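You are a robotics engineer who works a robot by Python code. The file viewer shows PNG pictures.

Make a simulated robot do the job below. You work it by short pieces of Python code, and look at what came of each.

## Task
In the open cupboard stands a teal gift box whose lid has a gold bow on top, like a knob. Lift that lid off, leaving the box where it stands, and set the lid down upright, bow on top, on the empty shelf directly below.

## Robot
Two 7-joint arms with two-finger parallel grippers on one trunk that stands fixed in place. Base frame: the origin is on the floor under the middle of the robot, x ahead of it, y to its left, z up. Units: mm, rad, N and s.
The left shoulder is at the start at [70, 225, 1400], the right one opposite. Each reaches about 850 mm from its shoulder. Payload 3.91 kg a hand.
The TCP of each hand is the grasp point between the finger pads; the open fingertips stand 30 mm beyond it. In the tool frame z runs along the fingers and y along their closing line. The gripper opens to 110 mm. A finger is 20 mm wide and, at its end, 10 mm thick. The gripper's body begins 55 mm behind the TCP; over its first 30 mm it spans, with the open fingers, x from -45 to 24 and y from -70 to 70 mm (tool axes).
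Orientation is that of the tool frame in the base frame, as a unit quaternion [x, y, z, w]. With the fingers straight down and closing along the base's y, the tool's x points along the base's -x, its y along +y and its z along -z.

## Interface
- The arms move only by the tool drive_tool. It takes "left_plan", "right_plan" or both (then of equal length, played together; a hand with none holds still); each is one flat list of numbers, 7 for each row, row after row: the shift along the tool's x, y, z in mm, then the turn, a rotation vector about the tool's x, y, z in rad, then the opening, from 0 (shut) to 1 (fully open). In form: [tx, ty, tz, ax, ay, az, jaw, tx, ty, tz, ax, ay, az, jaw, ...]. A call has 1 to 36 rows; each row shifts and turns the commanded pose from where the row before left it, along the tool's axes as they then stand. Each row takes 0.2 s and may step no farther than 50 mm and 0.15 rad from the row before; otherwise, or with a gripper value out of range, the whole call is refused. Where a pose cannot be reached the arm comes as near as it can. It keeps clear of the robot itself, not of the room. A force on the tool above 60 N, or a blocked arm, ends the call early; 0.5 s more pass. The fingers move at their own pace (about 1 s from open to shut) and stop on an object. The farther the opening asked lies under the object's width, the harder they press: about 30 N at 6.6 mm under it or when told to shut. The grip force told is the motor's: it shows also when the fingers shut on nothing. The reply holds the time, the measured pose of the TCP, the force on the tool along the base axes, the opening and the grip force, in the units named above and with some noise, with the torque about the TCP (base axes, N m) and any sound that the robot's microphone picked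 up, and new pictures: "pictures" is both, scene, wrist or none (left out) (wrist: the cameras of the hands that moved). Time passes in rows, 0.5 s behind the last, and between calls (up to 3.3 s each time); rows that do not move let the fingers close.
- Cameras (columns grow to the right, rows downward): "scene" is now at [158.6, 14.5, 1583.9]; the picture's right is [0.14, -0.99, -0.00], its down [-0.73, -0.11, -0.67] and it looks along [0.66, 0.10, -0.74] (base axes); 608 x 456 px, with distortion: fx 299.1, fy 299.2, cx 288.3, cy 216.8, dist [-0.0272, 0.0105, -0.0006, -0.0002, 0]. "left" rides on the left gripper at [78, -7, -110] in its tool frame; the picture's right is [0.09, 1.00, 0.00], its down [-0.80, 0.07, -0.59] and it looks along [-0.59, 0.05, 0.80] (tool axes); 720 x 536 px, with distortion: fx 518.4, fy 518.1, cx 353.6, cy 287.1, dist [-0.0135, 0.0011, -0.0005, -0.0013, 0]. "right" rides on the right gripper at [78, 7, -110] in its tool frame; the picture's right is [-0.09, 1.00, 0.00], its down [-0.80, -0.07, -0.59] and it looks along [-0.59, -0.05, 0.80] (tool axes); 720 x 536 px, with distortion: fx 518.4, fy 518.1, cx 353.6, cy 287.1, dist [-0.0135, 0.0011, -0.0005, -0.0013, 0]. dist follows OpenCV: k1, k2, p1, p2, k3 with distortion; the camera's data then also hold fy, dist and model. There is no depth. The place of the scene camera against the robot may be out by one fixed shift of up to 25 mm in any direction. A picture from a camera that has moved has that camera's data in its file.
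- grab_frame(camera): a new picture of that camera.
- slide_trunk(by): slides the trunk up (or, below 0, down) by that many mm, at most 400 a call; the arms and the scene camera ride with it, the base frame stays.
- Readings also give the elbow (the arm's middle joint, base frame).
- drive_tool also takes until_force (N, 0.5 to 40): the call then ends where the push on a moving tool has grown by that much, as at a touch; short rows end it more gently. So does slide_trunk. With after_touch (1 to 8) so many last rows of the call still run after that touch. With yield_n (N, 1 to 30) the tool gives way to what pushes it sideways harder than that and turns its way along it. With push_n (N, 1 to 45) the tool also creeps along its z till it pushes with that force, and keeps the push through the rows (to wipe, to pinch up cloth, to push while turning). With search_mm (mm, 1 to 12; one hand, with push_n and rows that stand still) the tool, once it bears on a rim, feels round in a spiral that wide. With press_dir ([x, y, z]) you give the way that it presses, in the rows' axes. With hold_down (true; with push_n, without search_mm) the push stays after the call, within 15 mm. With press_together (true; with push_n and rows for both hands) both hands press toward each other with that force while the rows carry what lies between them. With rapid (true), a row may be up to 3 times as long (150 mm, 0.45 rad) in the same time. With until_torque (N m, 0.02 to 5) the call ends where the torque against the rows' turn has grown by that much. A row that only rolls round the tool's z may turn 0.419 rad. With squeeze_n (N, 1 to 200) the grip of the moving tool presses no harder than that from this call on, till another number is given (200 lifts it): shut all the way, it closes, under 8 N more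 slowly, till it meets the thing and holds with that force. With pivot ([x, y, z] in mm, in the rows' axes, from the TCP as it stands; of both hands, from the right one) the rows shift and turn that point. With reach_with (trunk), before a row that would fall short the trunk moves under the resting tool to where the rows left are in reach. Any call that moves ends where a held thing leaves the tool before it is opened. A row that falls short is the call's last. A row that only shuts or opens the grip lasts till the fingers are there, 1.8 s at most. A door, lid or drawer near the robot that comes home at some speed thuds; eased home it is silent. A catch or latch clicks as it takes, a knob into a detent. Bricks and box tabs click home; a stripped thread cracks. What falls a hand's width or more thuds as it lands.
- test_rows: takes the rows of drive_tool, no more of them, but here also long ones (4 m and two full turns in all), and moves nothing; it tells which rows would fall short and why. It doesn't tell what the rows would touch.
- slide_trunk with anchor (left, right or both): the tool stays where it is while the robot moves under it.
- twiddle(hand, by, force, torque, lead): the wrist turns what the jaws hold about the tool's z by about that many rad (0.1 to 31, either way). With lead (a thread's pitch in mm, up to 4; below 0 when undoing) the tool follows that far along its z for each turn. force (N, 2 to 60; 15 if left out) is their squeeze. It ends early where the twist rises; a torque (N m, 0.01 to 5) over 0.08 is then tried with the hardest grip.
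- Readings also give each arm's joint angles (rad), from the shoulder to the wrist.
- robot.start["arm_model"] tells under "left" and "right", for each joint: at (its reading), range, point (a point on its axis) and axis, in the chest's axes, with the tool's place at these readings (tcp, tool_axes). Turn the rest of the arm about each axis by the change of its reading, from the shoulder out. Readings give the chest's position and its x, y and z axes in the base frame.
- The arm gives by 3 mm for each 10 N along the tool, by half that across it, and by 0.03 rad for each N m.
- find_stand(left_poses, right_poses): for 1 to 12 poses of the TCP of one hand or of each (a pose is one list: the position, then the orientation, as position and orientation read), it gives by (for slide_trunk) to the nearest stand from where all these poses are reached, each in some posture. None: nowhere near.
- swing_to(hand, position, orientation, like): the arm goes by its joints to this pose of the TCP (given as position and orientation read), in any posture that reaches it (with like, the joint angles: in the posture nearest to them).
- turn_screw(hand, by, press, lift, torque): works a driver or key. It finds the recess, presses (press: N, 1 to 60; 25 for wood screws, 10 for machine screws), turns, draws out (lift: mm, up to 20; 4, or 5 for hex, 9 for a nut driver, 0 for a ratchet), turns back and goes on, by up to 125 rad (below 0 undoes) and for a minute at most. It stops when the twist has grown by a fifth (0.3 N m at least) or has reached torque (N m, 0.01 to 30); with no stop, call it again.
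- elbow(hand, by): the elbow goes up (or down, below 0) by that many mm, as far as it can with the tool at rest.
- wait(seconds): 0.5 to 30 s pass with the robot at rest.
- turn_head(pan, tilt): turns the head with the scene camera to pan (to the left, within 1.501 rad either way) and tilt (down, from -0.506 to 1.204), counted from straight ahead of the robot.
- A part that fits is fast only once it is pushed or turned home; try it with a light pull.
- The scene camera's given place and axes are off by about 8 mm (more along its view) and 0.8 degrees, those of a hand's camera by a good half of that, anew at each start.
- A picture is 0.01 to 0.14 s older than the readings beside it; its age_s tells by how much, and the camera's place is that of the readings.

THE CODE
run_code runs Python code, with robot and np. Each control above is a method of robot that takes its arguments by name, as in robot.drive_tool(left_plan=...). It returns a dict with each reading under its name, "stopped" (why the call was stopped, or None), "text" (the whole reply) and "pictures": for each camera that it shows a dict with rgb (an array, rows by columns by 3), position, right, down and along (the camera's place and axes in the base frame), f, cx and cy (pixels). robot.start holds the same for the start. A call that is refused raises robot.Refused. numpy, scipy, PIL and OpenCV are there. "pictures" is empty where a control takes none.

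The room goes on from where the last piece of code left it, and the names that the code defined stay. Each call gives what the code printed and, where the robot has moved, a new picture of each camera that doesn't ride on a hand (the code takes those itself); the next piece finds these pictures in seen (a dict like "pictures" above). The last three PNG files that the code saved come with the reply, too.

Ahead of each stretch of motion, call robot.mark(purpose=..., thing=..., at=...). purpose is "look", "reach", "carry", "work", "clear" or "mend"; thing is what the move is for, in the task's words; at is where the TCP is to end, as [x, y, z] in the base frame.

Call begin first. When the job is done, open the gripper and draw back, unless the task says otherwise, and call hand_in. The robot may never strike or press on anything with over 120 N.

Request:
begin()

```text
The code runs in /workdir/runs/start0.
t: 0.0
left_position: [521.1, 169.2, 1441.2]
left_orientation: [0.001, 1.0, -0.001, 0.0]
left_contact_force: [0.2, 0.8, 1.3]
left_wrist_torque: [-0.02, 0.02, -0.05]
left_grip_width: 110.1
left_grasp_force: 0.0
left_joint angles: [2.642, 0.148, -2.499, 1.276, -1.464, 1.166, 2.222]
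left_elbow: [227.3, 256.1, 1655.4]
right_position: [498.9, -215.1, 1447.3]
right_orientation: [-0.001, 1.0, 0.001, 0.001]
right_contact_force: [-0.4, 0.1, -0.4]
right_wrist_torque: [-0.01, -0.01, 0.04]
right_grip_width: 109.9
right_grasp_force: 0.0
right_joint angles: [2.74, 0.26, -2.552, 1.4, -1.463, 1.14, 2.176]
right_elbow: [197.5, -291.0, 1663.4]
trunk travel left (down, up): [-895.0, 45.0]
chest position: [6.3, -0.5, 1399.8]
chest axes: [[1.0, -0.0002, -0.0041], [0.0002, 1.0, 0.0002], [0.0041, -0.0002, 1.0]]
head pan, tilt: [0.145, 0.831]
at 0 s; pictures: scene
```

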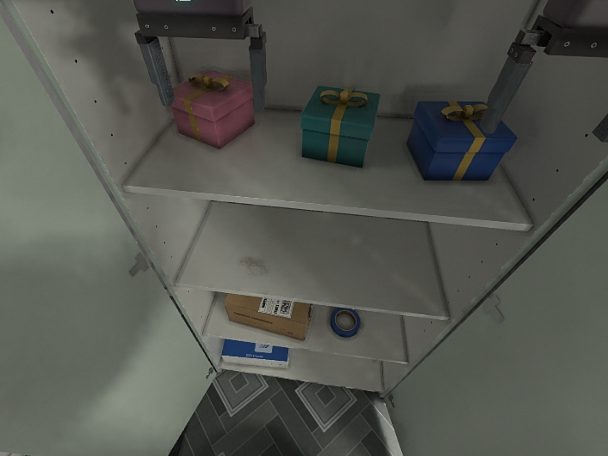

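```python
import numpy as np, cv2, json
from PIL import Image
print(robot.start.keys())
print(robot.start['arm_model'])
P0={}
for c in ['scene','left','right']:
    r=robot.grab_frame(camera=c)
    p=r['pictures'][c]
    P0[c]=p
    print(c,{k:v for k,v in p.items() if k!='rgb'})
    im=Image.fromarray(p['rgb'])
    if c=='scene': im=im.resize((im.width*2,im.height*2),Image.LANCZOS)
    im.save(f'{c}0.png')
```

```text
dict_keys(['stopped', 'text', 't', 'left_position', 'left_orientation', 'left_contact_force', 'left_wrist_torque', 'left_grip_width', 'left_grasp_force', 'left_joint angles', 'left_elbow', 'right_position', 'right_orientation', 'right_contact_force', 'right_wrist_torque', 'right_grip_width', 'right_grasp_force', 'right_joint angles', 'right_elbow', 'trunk travel left (down, up)', 'chest position', 'chest axes', 'head pan, tilt', 'pictures', 'arm_model'])
{'left': {'at': [2.64313, 0.148, -2.49914, 1.27584, -1.46346, 1.16553, 2.22111], 'range': [[-1.15192, 2.96706], [-0.40143, 2.56563], [-2.56563, 2.56563], [0.03491, 2.51327], [-1.46608, 1.46608], [-2.00713, 2.00713], [-3.00197, 3.00197]], 'point': [[64.3, 155.3, 0.4], [64.3, 225.3, 0.4], [106.5, 238.6, 78.8], [220.0, 257.8, 255.6], [467.1, 114.7, 263.8], [509.1, 169.5, 234.5], [509.5, 169.5, 179.5]], 'axis': [[0.0, -1.0, 0.0002], [-0.8803, 0.0001, 0.4744], [-0.4693, -0.1477, -0.8706], [0.4714, 0.7918, -0.3884], [-0.2319, -0.3136, -0.9208], [-0.7955, 0.6059, -0.006], [-0.0076, -0.0001, 1.0]], 'slides': [False, False, False, False, False, False, False], 'tcp': [510.5, 169.5, 44.5], 'tool_axes': [[-1.0, 0.0007, -0.0076], [0.0007, 1.0, 0.0001], [0.0076, 0.0001, -1.0]]}, 'right': {'at': [2.73999, 0.2597, -2.55167, 1.39923, -1.46311, 1.1397, 2.17573], 'range': [[-1.15192, 2.96706], [-0.40143, 2.56563], [-2.56563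, 2.56563], [0.03491, 2.51327], [-1.46608, 1.46608], [-2.00713, 2.00713], [-3.00197, 3.00197]], 'point': [[64.3, -154.7, 0.5], [64.3, -224.7, 0.5], [97.9, -247.8, 80.7], [192.9, -290.9, 264.1], [446.4, -159.3, 272.2], [485.5, -215.3, 241.2], [486.1, -215.2, 186.2]], 'axis': [[0.0, -1.0, 0.0002], [0.922, -0.0001, -0.3872], [0.3742, -0.2566, 0.8912], [-0.4303, 0.8032, 0.4119], [0.2284, -0.3446, 0.9105], [0.8221, 0.5693, 0.0093], [0.0105, 0.0012, -0.9999]], 'slides': [False, False, False, False, False, False, False], 'tcp': [487.5, -215.1, 51.3], 'tool_axes': [[-0.9999, -0.0007, -0.0105], [-0.0007, 1.0, 0.0012], [0.0105, 0.0012, -0.9999]]}}
scene {'position': array([ 158.6,   14.5, 1583.9]), 'right': array([ 1.446e-01, -9.895e-01, -8.000e-04]), 'down': array([-0.7332, -0.1066, -0.6716]), 'along': array([ 0.6644,  0.0977, -0.7409]), 'f': 299.1, 'cx': 288.3, 'cy': 216.8, 'fy': 299.2, 'dist': array([-0.0272,  0.0105, -0.0006, -0.0002,  0.    ]), 'model': 'radial', 'age_s': 0.041}
left {'position': array([ 444.8,  162.4, 1550.4]), 'right': array([-8.740e-02,  9.962e-01, -9.000e-04]), 'down': array([0.802 , 0.0708, 0.5931]), 'along': array([ 0.5909,  0.0511, -0.8051]), 'f': 518.4, 'cx': 353.6, 'cy': 287.1, 'fy': 518.1, 'dist': array([-0.0135,  0.0011, -0.0005, -0.0013,  0.    ]), 'model': 'radial', 'age_s': 0.016}
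right {'position': array([ 419.4, -209. , 1556.6]), 'right': array([0.0884, 0.9961, 0.0017]), 'down': array([ 0.8   , -0.072 ,  0.5957]), 'along': array([ 0.5934, -0.0513, -0.8032]), 'f': 518.4, 'cx': 353.6, 'cy': 287.1, 'fy': 518.1, 'dist': array([-0.0135,  0.0011, -0.0005, -0.0013,  0.    ]), 'model': 'radial', 'age_s': 0.033}
at 0 s; pictures: scene0.png, left0.png, right0.png
```

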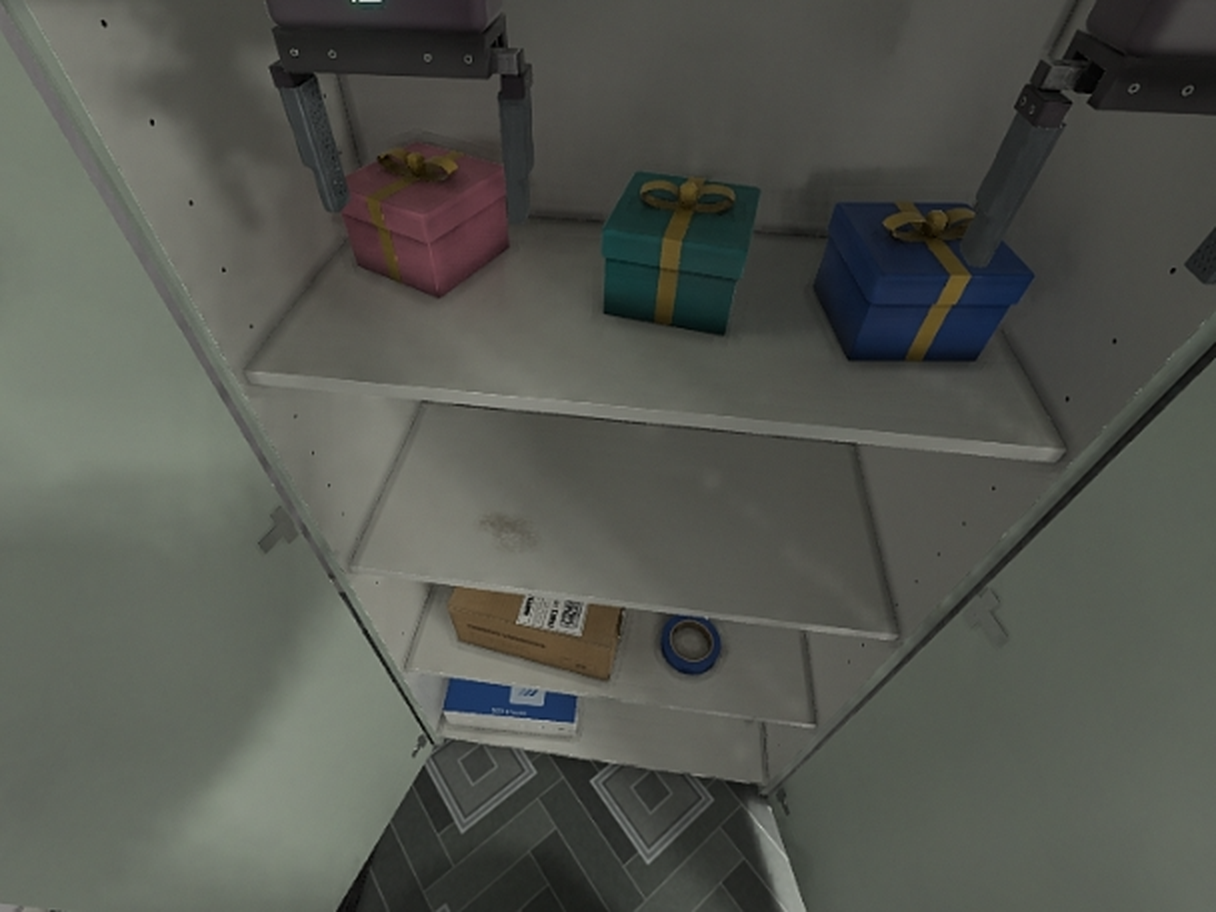

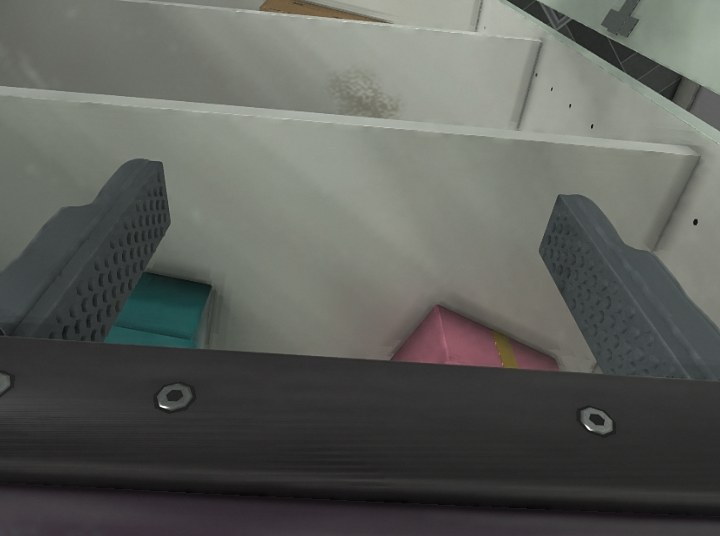

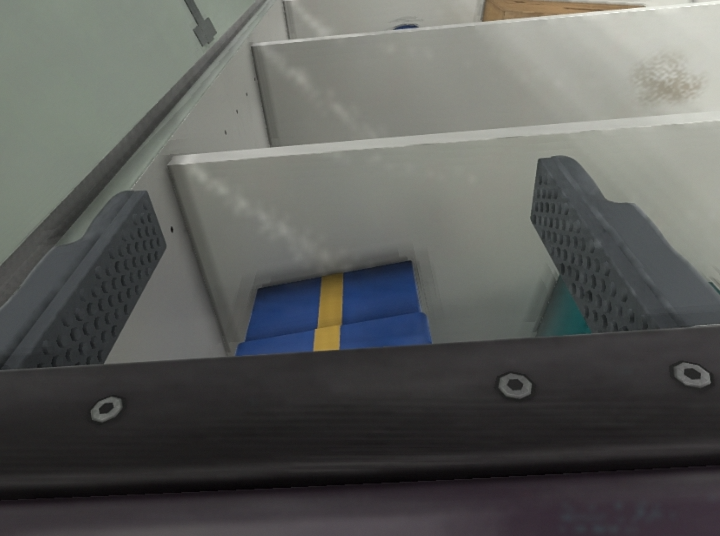

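```python
from scipy.spatial.transform import Rotation as Rot
def K(p): return np.array([[p['f'],0,p['cx']],[0,p.get('fy',p['f']),p['cy']],[0,0,1.]])
def ray(p,u,v):
    n=cv2.undistortPoints(np.array([[[u,v]]],float),K(p),np.array(p['dist'],float))[0,0]
    d=n[0]*np.array(p['right'])+n[1]*np.array(p['down'])+np.array(p['along'])
    return np.array(p['position'],float),d/np.linalg.norm(d)
def proj(p,X):
    X=np.atleast_2d(np.array(X,float))-p['position']
    c=np.stack([X@p['right'],X@p['down'],X@p['along']],1)
    return cv2.projectPoints(c,np.zeros(3),np.zeros(3),K(p),np.array(p['dist'],float))[0][:,0]
def tri(*obs):
    A=np.zeros((3,3));b=np.zeros(3);rs=[ray(*o) for o in obs]
    for o,d in rs:
        M=np.eye(3)-np.outer(d,d);A+=M;b+=M@o
    X=np.linalg.solve(A,b)
    return X.round(1),[round(float(np.linalg.norm(np.cross(X-o,d))),1) for o,d in rs]
def onz(p,u,v,z):
    o,d=ray(p,u,v);return (o+d*(z-o[2])/d[2]).round(1)
def crop(p,x0,y0,x1,y1,s,name,gain=1.3,step=10):
    im=np.clip(p['rgb'][y0:y1,x0:x1].astype(float)*gain,0,255).astype(np.uint8)
    im=cv2.resize(im,None,fx=s,fy=s,interpolation=cv2.INTER_CUBIC)
    for x in range((x0+step-1)//step*step,x1,step):
        X=int((x-x0+.5)*s);cv2.line(im,(X,0),(X,8),(255,255,0),1);cv2.putText(im,str(x),(X-12,20),0,.35,(255,255,0),1)
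    for y in range((y0+step-1)//step*step,y1,step):
        Y=int((y-y0+.5)*s);cv2.line(im,(0,Y),(8,Y),(255,255,0),1);cv2.putText(im,str(y),(10,Y+4),0,.35,(255,255,0),1)
    Image.fromarray(im).save(name);return im
S,L,R=P0['scene'],P0['left'],P0['right']
crop(S,285,70,395,180,9,'a.png',1.8)
print('top shelf L',tri((S,124,186),(L,699,155)))
print('top shelf R',tri((S,531.5,225.5),(R,169,164)))
print('2 shelf L',tri((S,176,283.5),(L,541,41)))
print('2 shelf R',tri((S,448,317),(R,252,46)))
print('teal FL bottom',tri((S,302,156.5),(L,212,285)))
print('pink bottom',tri((S,219.5,147.5),(L,438,304)))
print('blue FL bottom',tri((S,424,179.5),(R,412,261)))
print('blue FR bottom',tri((S,488,180),(R,258,289)))
print('teal FR bottom',tri((S,362.5,166.5),(R,559,276)))
print('stain',tri((S,254,265),(L,362,95),(R,667,78)))
```

```text
top shelf L (array([ 579.7,  441.6, 1157.4]), [7.7, 7.7])
top shelf R (array([ 566. , -367. , 1178.5]), [3.2, 3.2])
2 shelf L (array([576.7, 439.3, 745.4]), [4.1, 4.1])
2 shelf R (array([ 556.7, -359.6,  809.4]), [4.5, 4.5])
teal FL bottom (array([ 731.2,   61.8, 1165.7]), [5.8, 5.8])
pink bottom (array([ 749. ,  272. , 1153.3]), [0.7, 0.7])
blue FL bottom (array([ 658.5, -185.7, 1191.9]), [7.7, 7.7])
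blue FR bottom (array([ 685. , -322.5, 1182.5]), [6.0, 6.0])
teal FR bottom (array([ 680.5,  -62.7, 1195.8]), [9.0, 9.0])
stain (array([643.9, 193.8, 823.4]), [10.3, 7.7, 7.4])
at 0 s; pictures: a.png
```

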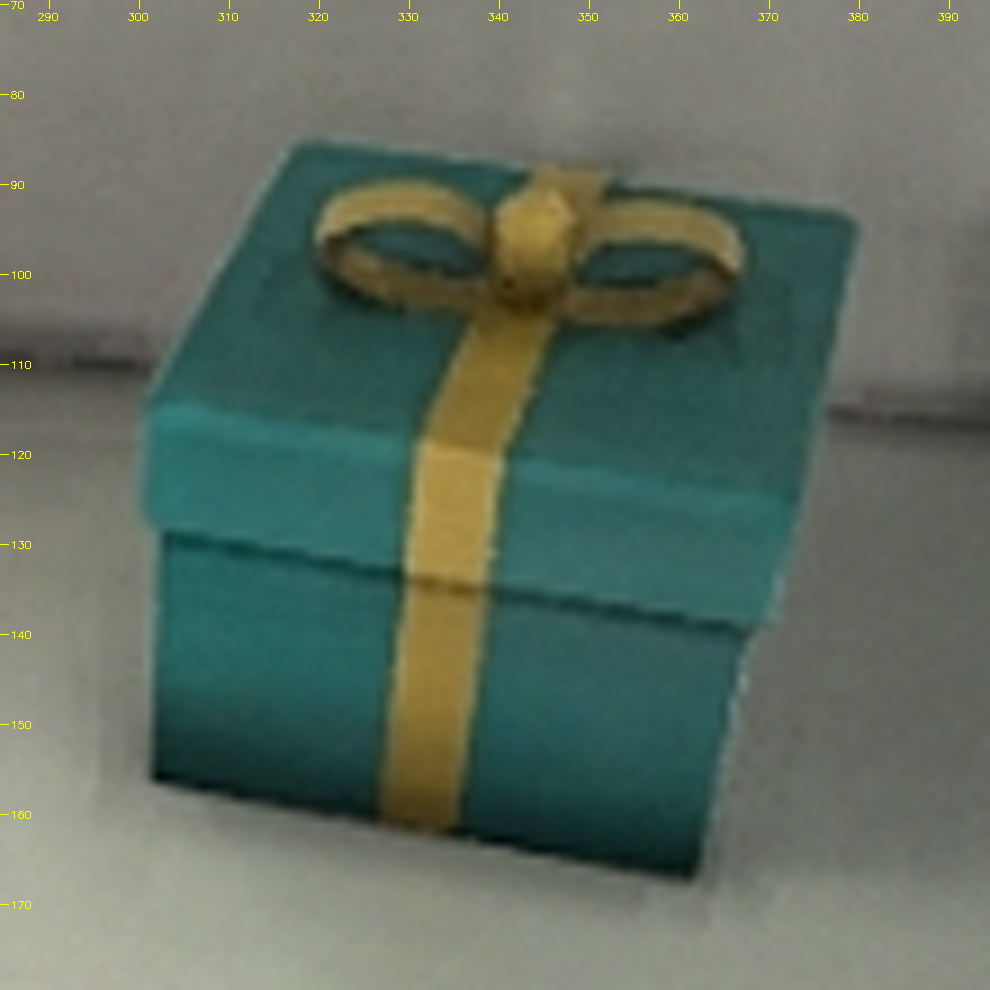

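```python
robot.mark(purpose='look',thing='room above the teal gift box in the cupboard',at=[521,169,1441])
r=robot.turn_head(pan=0.0,tilt=0.35)
print(r['text'])
S1=r['pictures']['scene']
print({k:v for k,v in S1.items() if k!='rgb'})
Image.fromarray(S1['rgb']).resize((1216,912),Image.LANCZOS).save('s1.png')
```

```text
t: 1.3
left_position: [520.9, 169.7, 1440.9]
left_orientation: [0.0, 1.0, -0.001, -0.001]
left_contact_force: [0.0, 0.0, -0.8]
left_wrist_torque: [-0.01, -0.03, -0.02]
left_grip_width: 110.1
left_grasp_force: 0.1
left_joint angles: [2.642, 0.148, -2.499, 1.276, -1.464, 1.166, 2.22]
left_elbow: [227.3, 256.1, 1655.4]
right_position: [498.6, -214.7, 1446.9]
right_orientation: [-0.001, 1.0, 0.001, 0.001]
right_contact_force: [0.5, -1.5, 1.5]
right_wrist_torque: [0.02, -0.01, -0.02]
right_grip_width: 109.9
right_grasp_force: 0.2
right_joint angles: [2.74, 0.26, -2.55, 1.401, -1.463, 1.14, 2.176]
right_elbow: [197.5, -291.0, 1663.4]
trunk travel left (down, up): [-895.0, 45.0]
chest position: [6.3, -0.5, 1399.8]
chest axes: [[1.0, 0.0, -0.0041], [0.0, 1.0, 0.0002], [0.0041, -0.0002, 1.0]]
head pan, tilt: [0.0, 0.351]
{'position': array([ 1.8320e+02, -5.0000e-01,  1.6398e+03]), 'right': array([-7.e-04, -1.e+00, -2.e-04]), 'down': array([-3.483e-01,  4.000e-04, -9.374e-01]), 'along': array([ 9.374e-01, -6.000e-04, -3.483e-01]), 'f': 299.1, 'cx': 288.3, 'cy': 216.8, 'fy': 299.2, 'dist': array([-0.0272,  0.0105, -0.0006, -0.0002,  0.    ]), 'model': 'radial', 'age_s': 0.03}
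at 1 s; pictures: scene, s1.png
```

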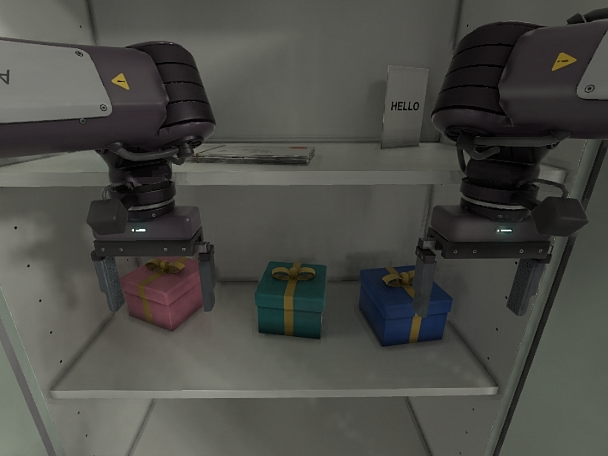

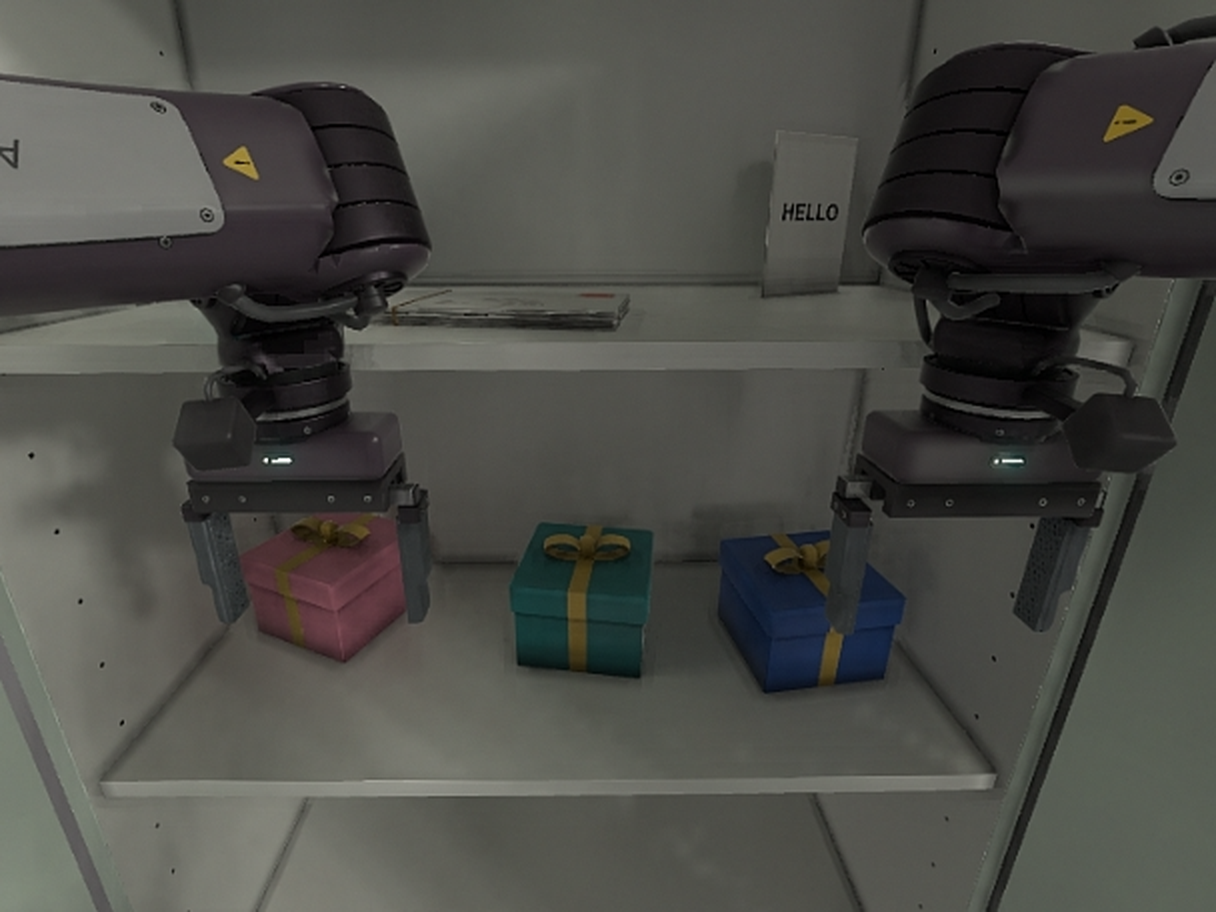

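```python
crop(S1,240,250,345,350,9,'a.png',1.8)
crop(S1,30,230,230,420,6,'b.png',1.8)
crop(S1,370,230,570,420,6,'c.png',1.8)
```

```text
at 1 s; pictures: a.png, b.png, c.png
```

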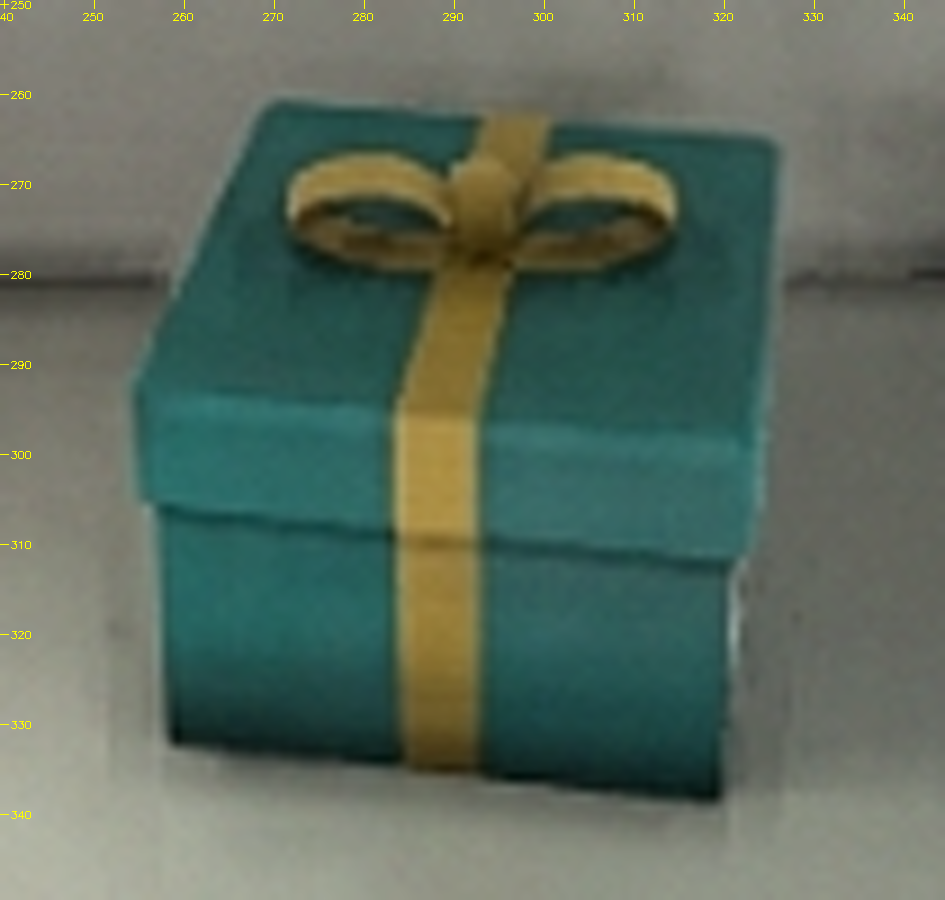

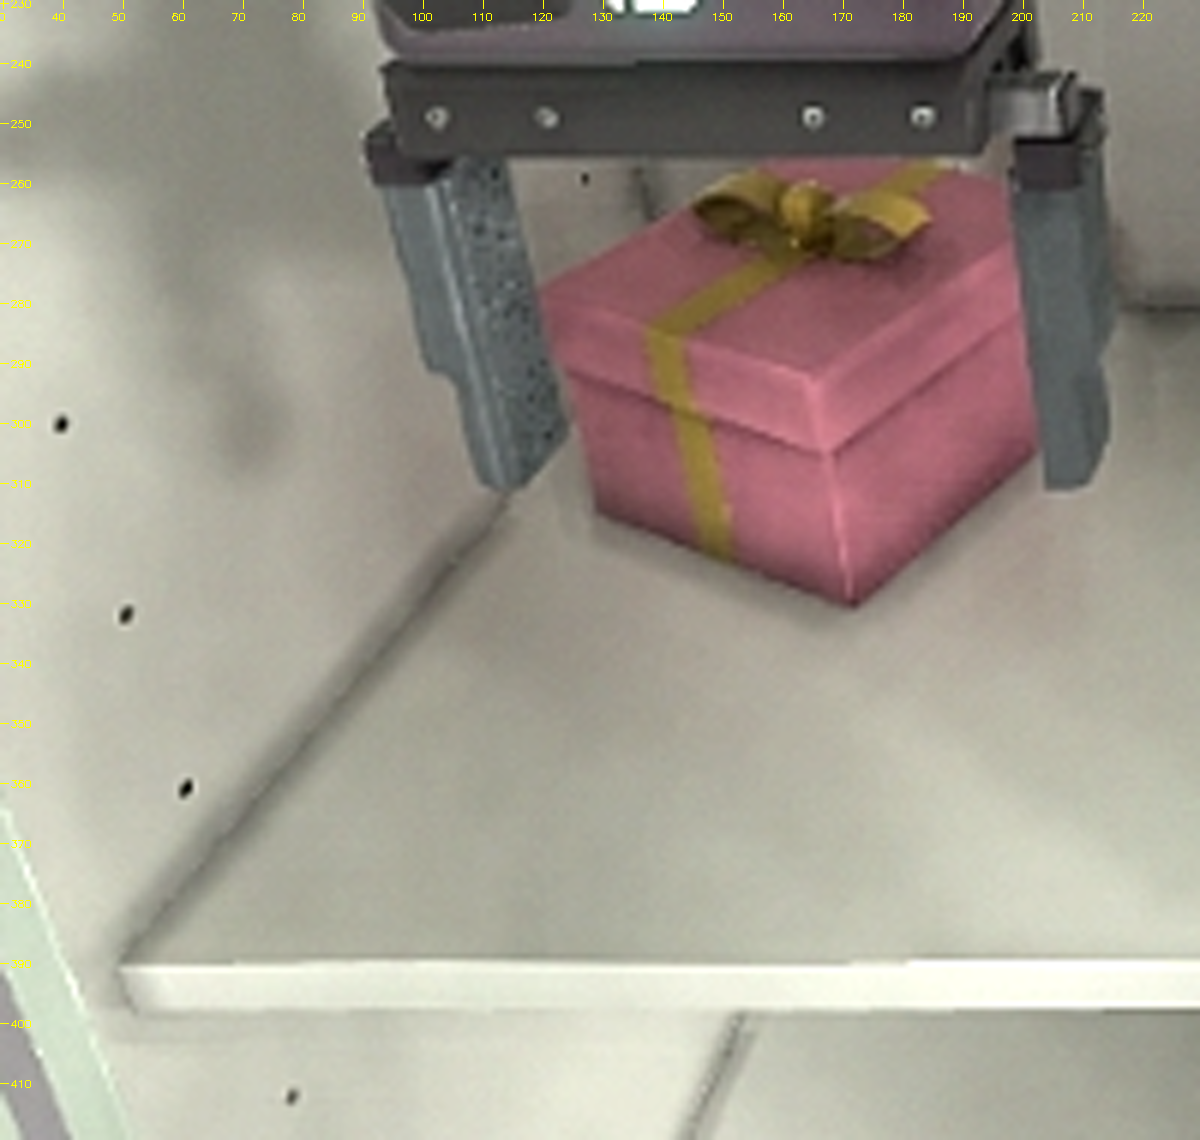

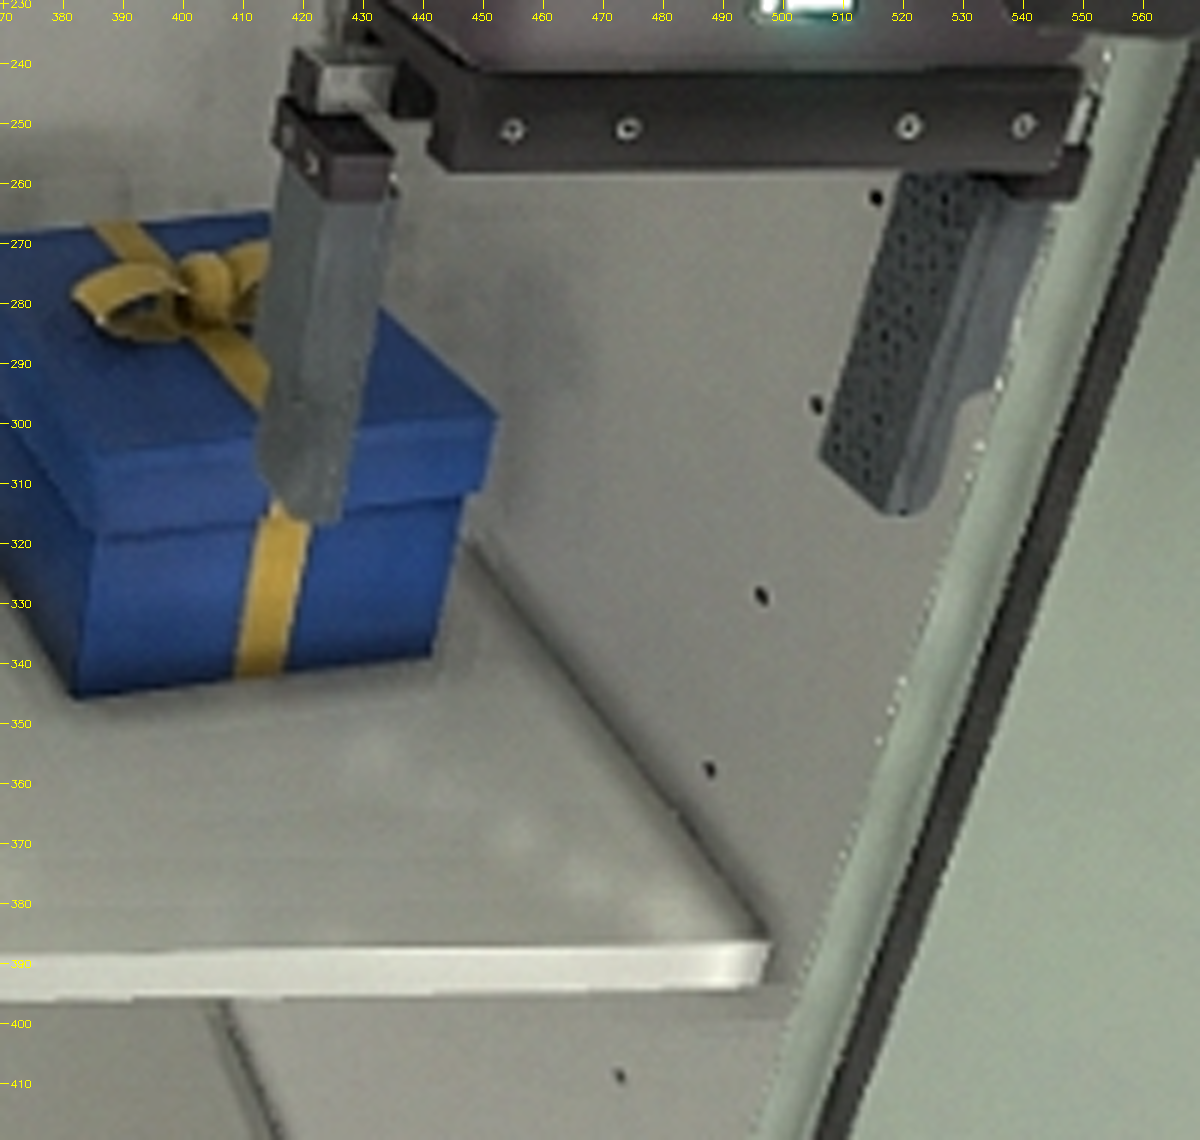

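```python
crop(S,110,0,310,200,6,'a.png',1.8)
crop(S,400,50,608,250,6,'b.png',1.8)
crop(S,160,190,470,400,4,'c.png',1.8)
```

```text
at 1 s; pictures: a.png, b.png, c.png
```

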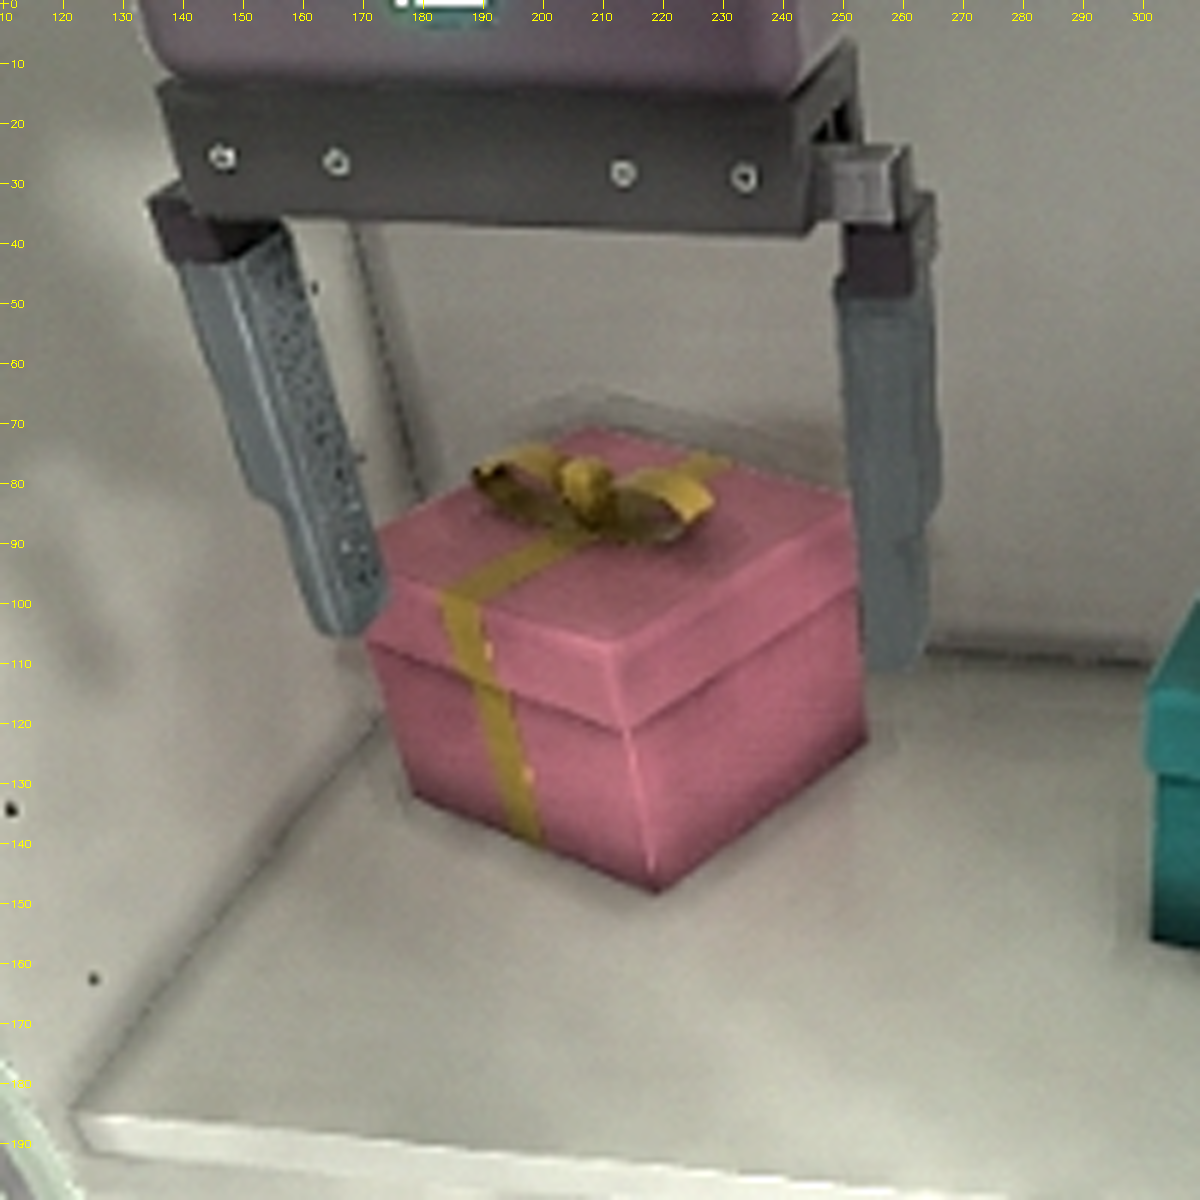

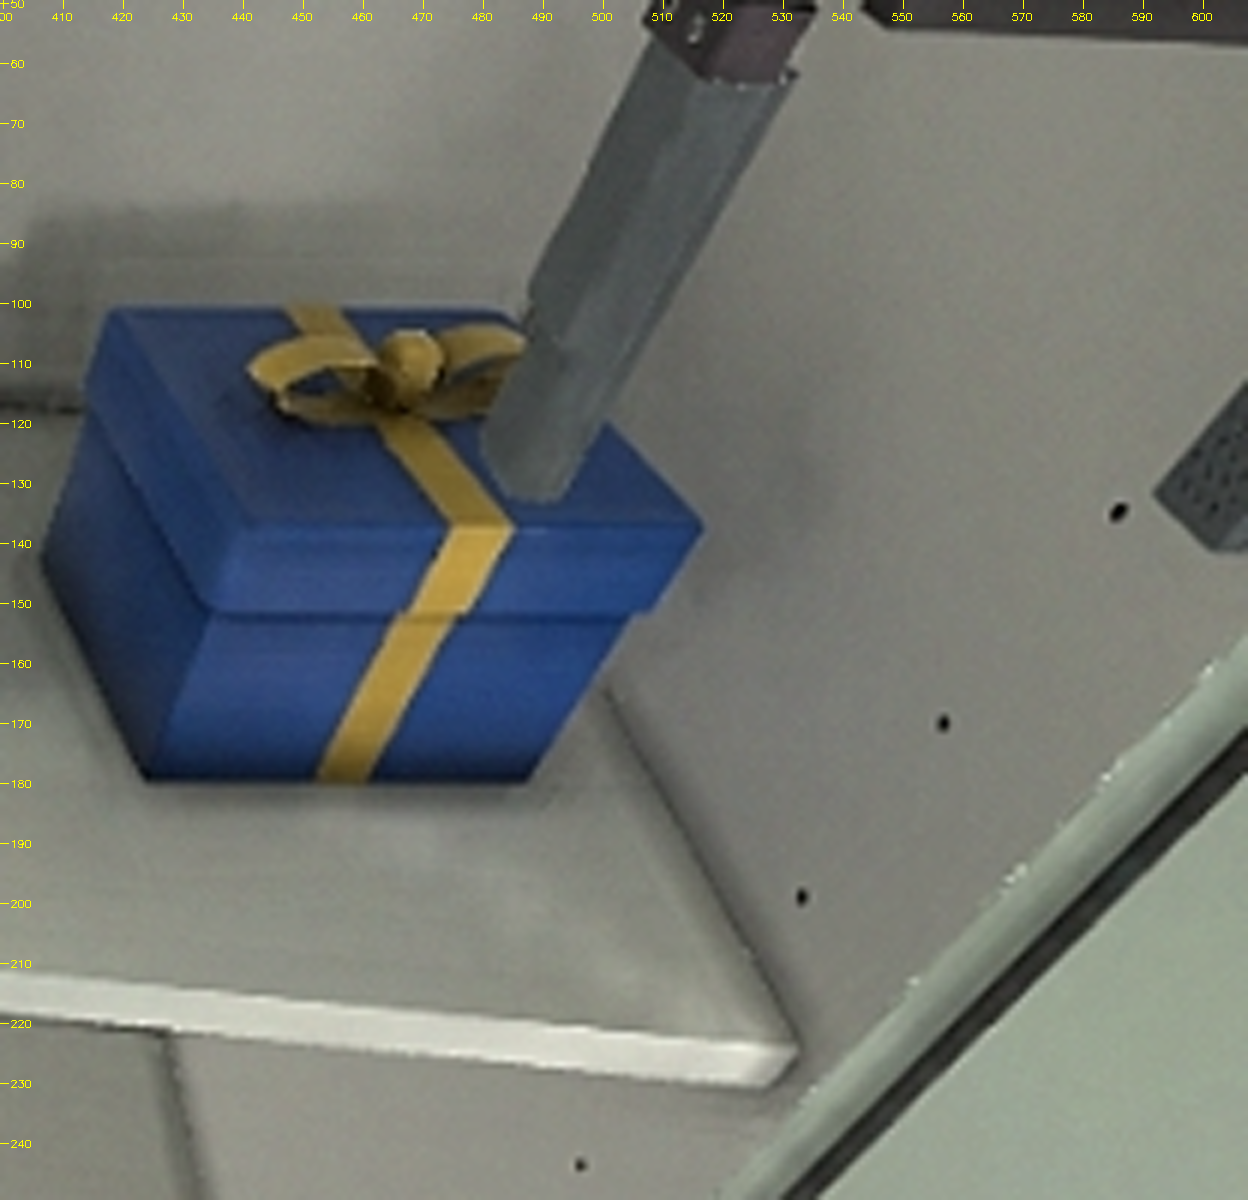

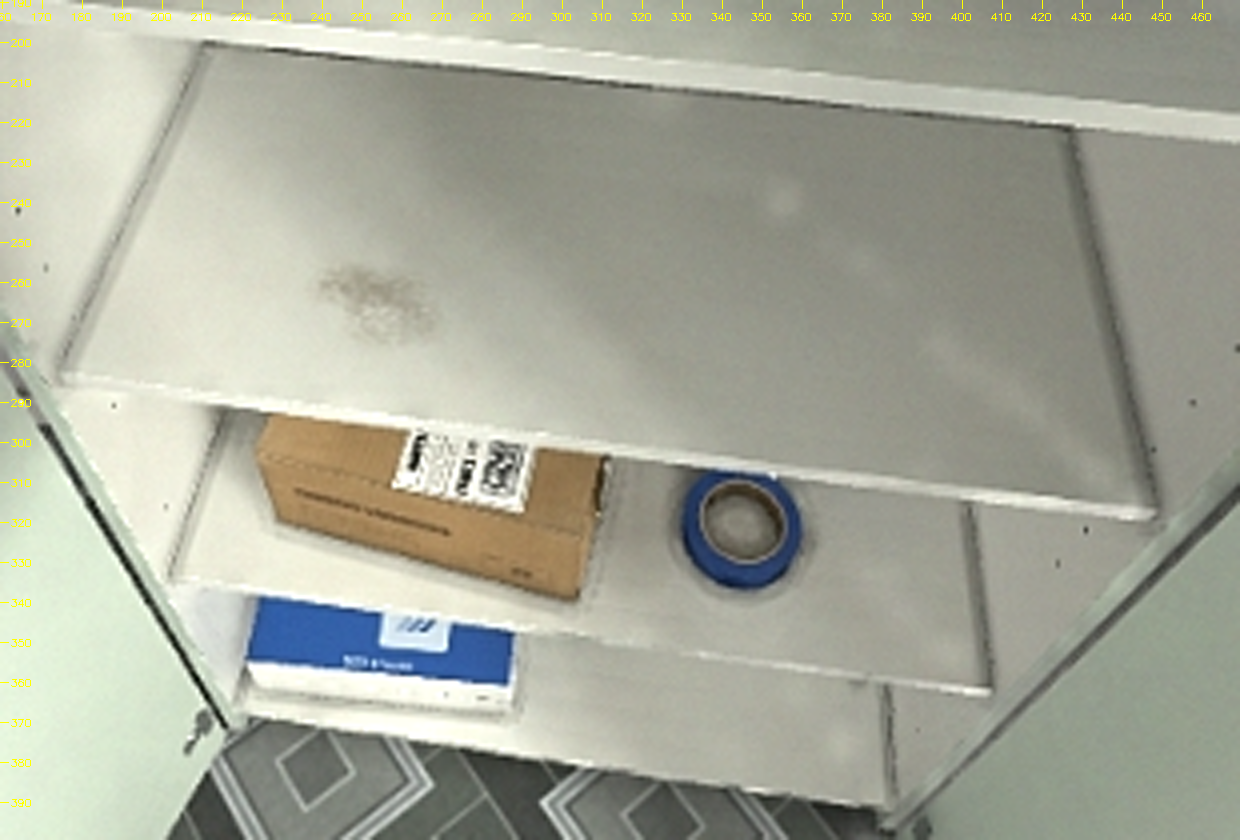

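```python
crop(L,420,0,720,380,3,'a.png',1.4,20)
crop(R,130,0,450,370,3,'b.png',1.4,20)
crop(L,100,140,260,360,5,'c.png',1.4,10)
```

```text
at 1 s; pictures: a.png, b.png, c.png
```

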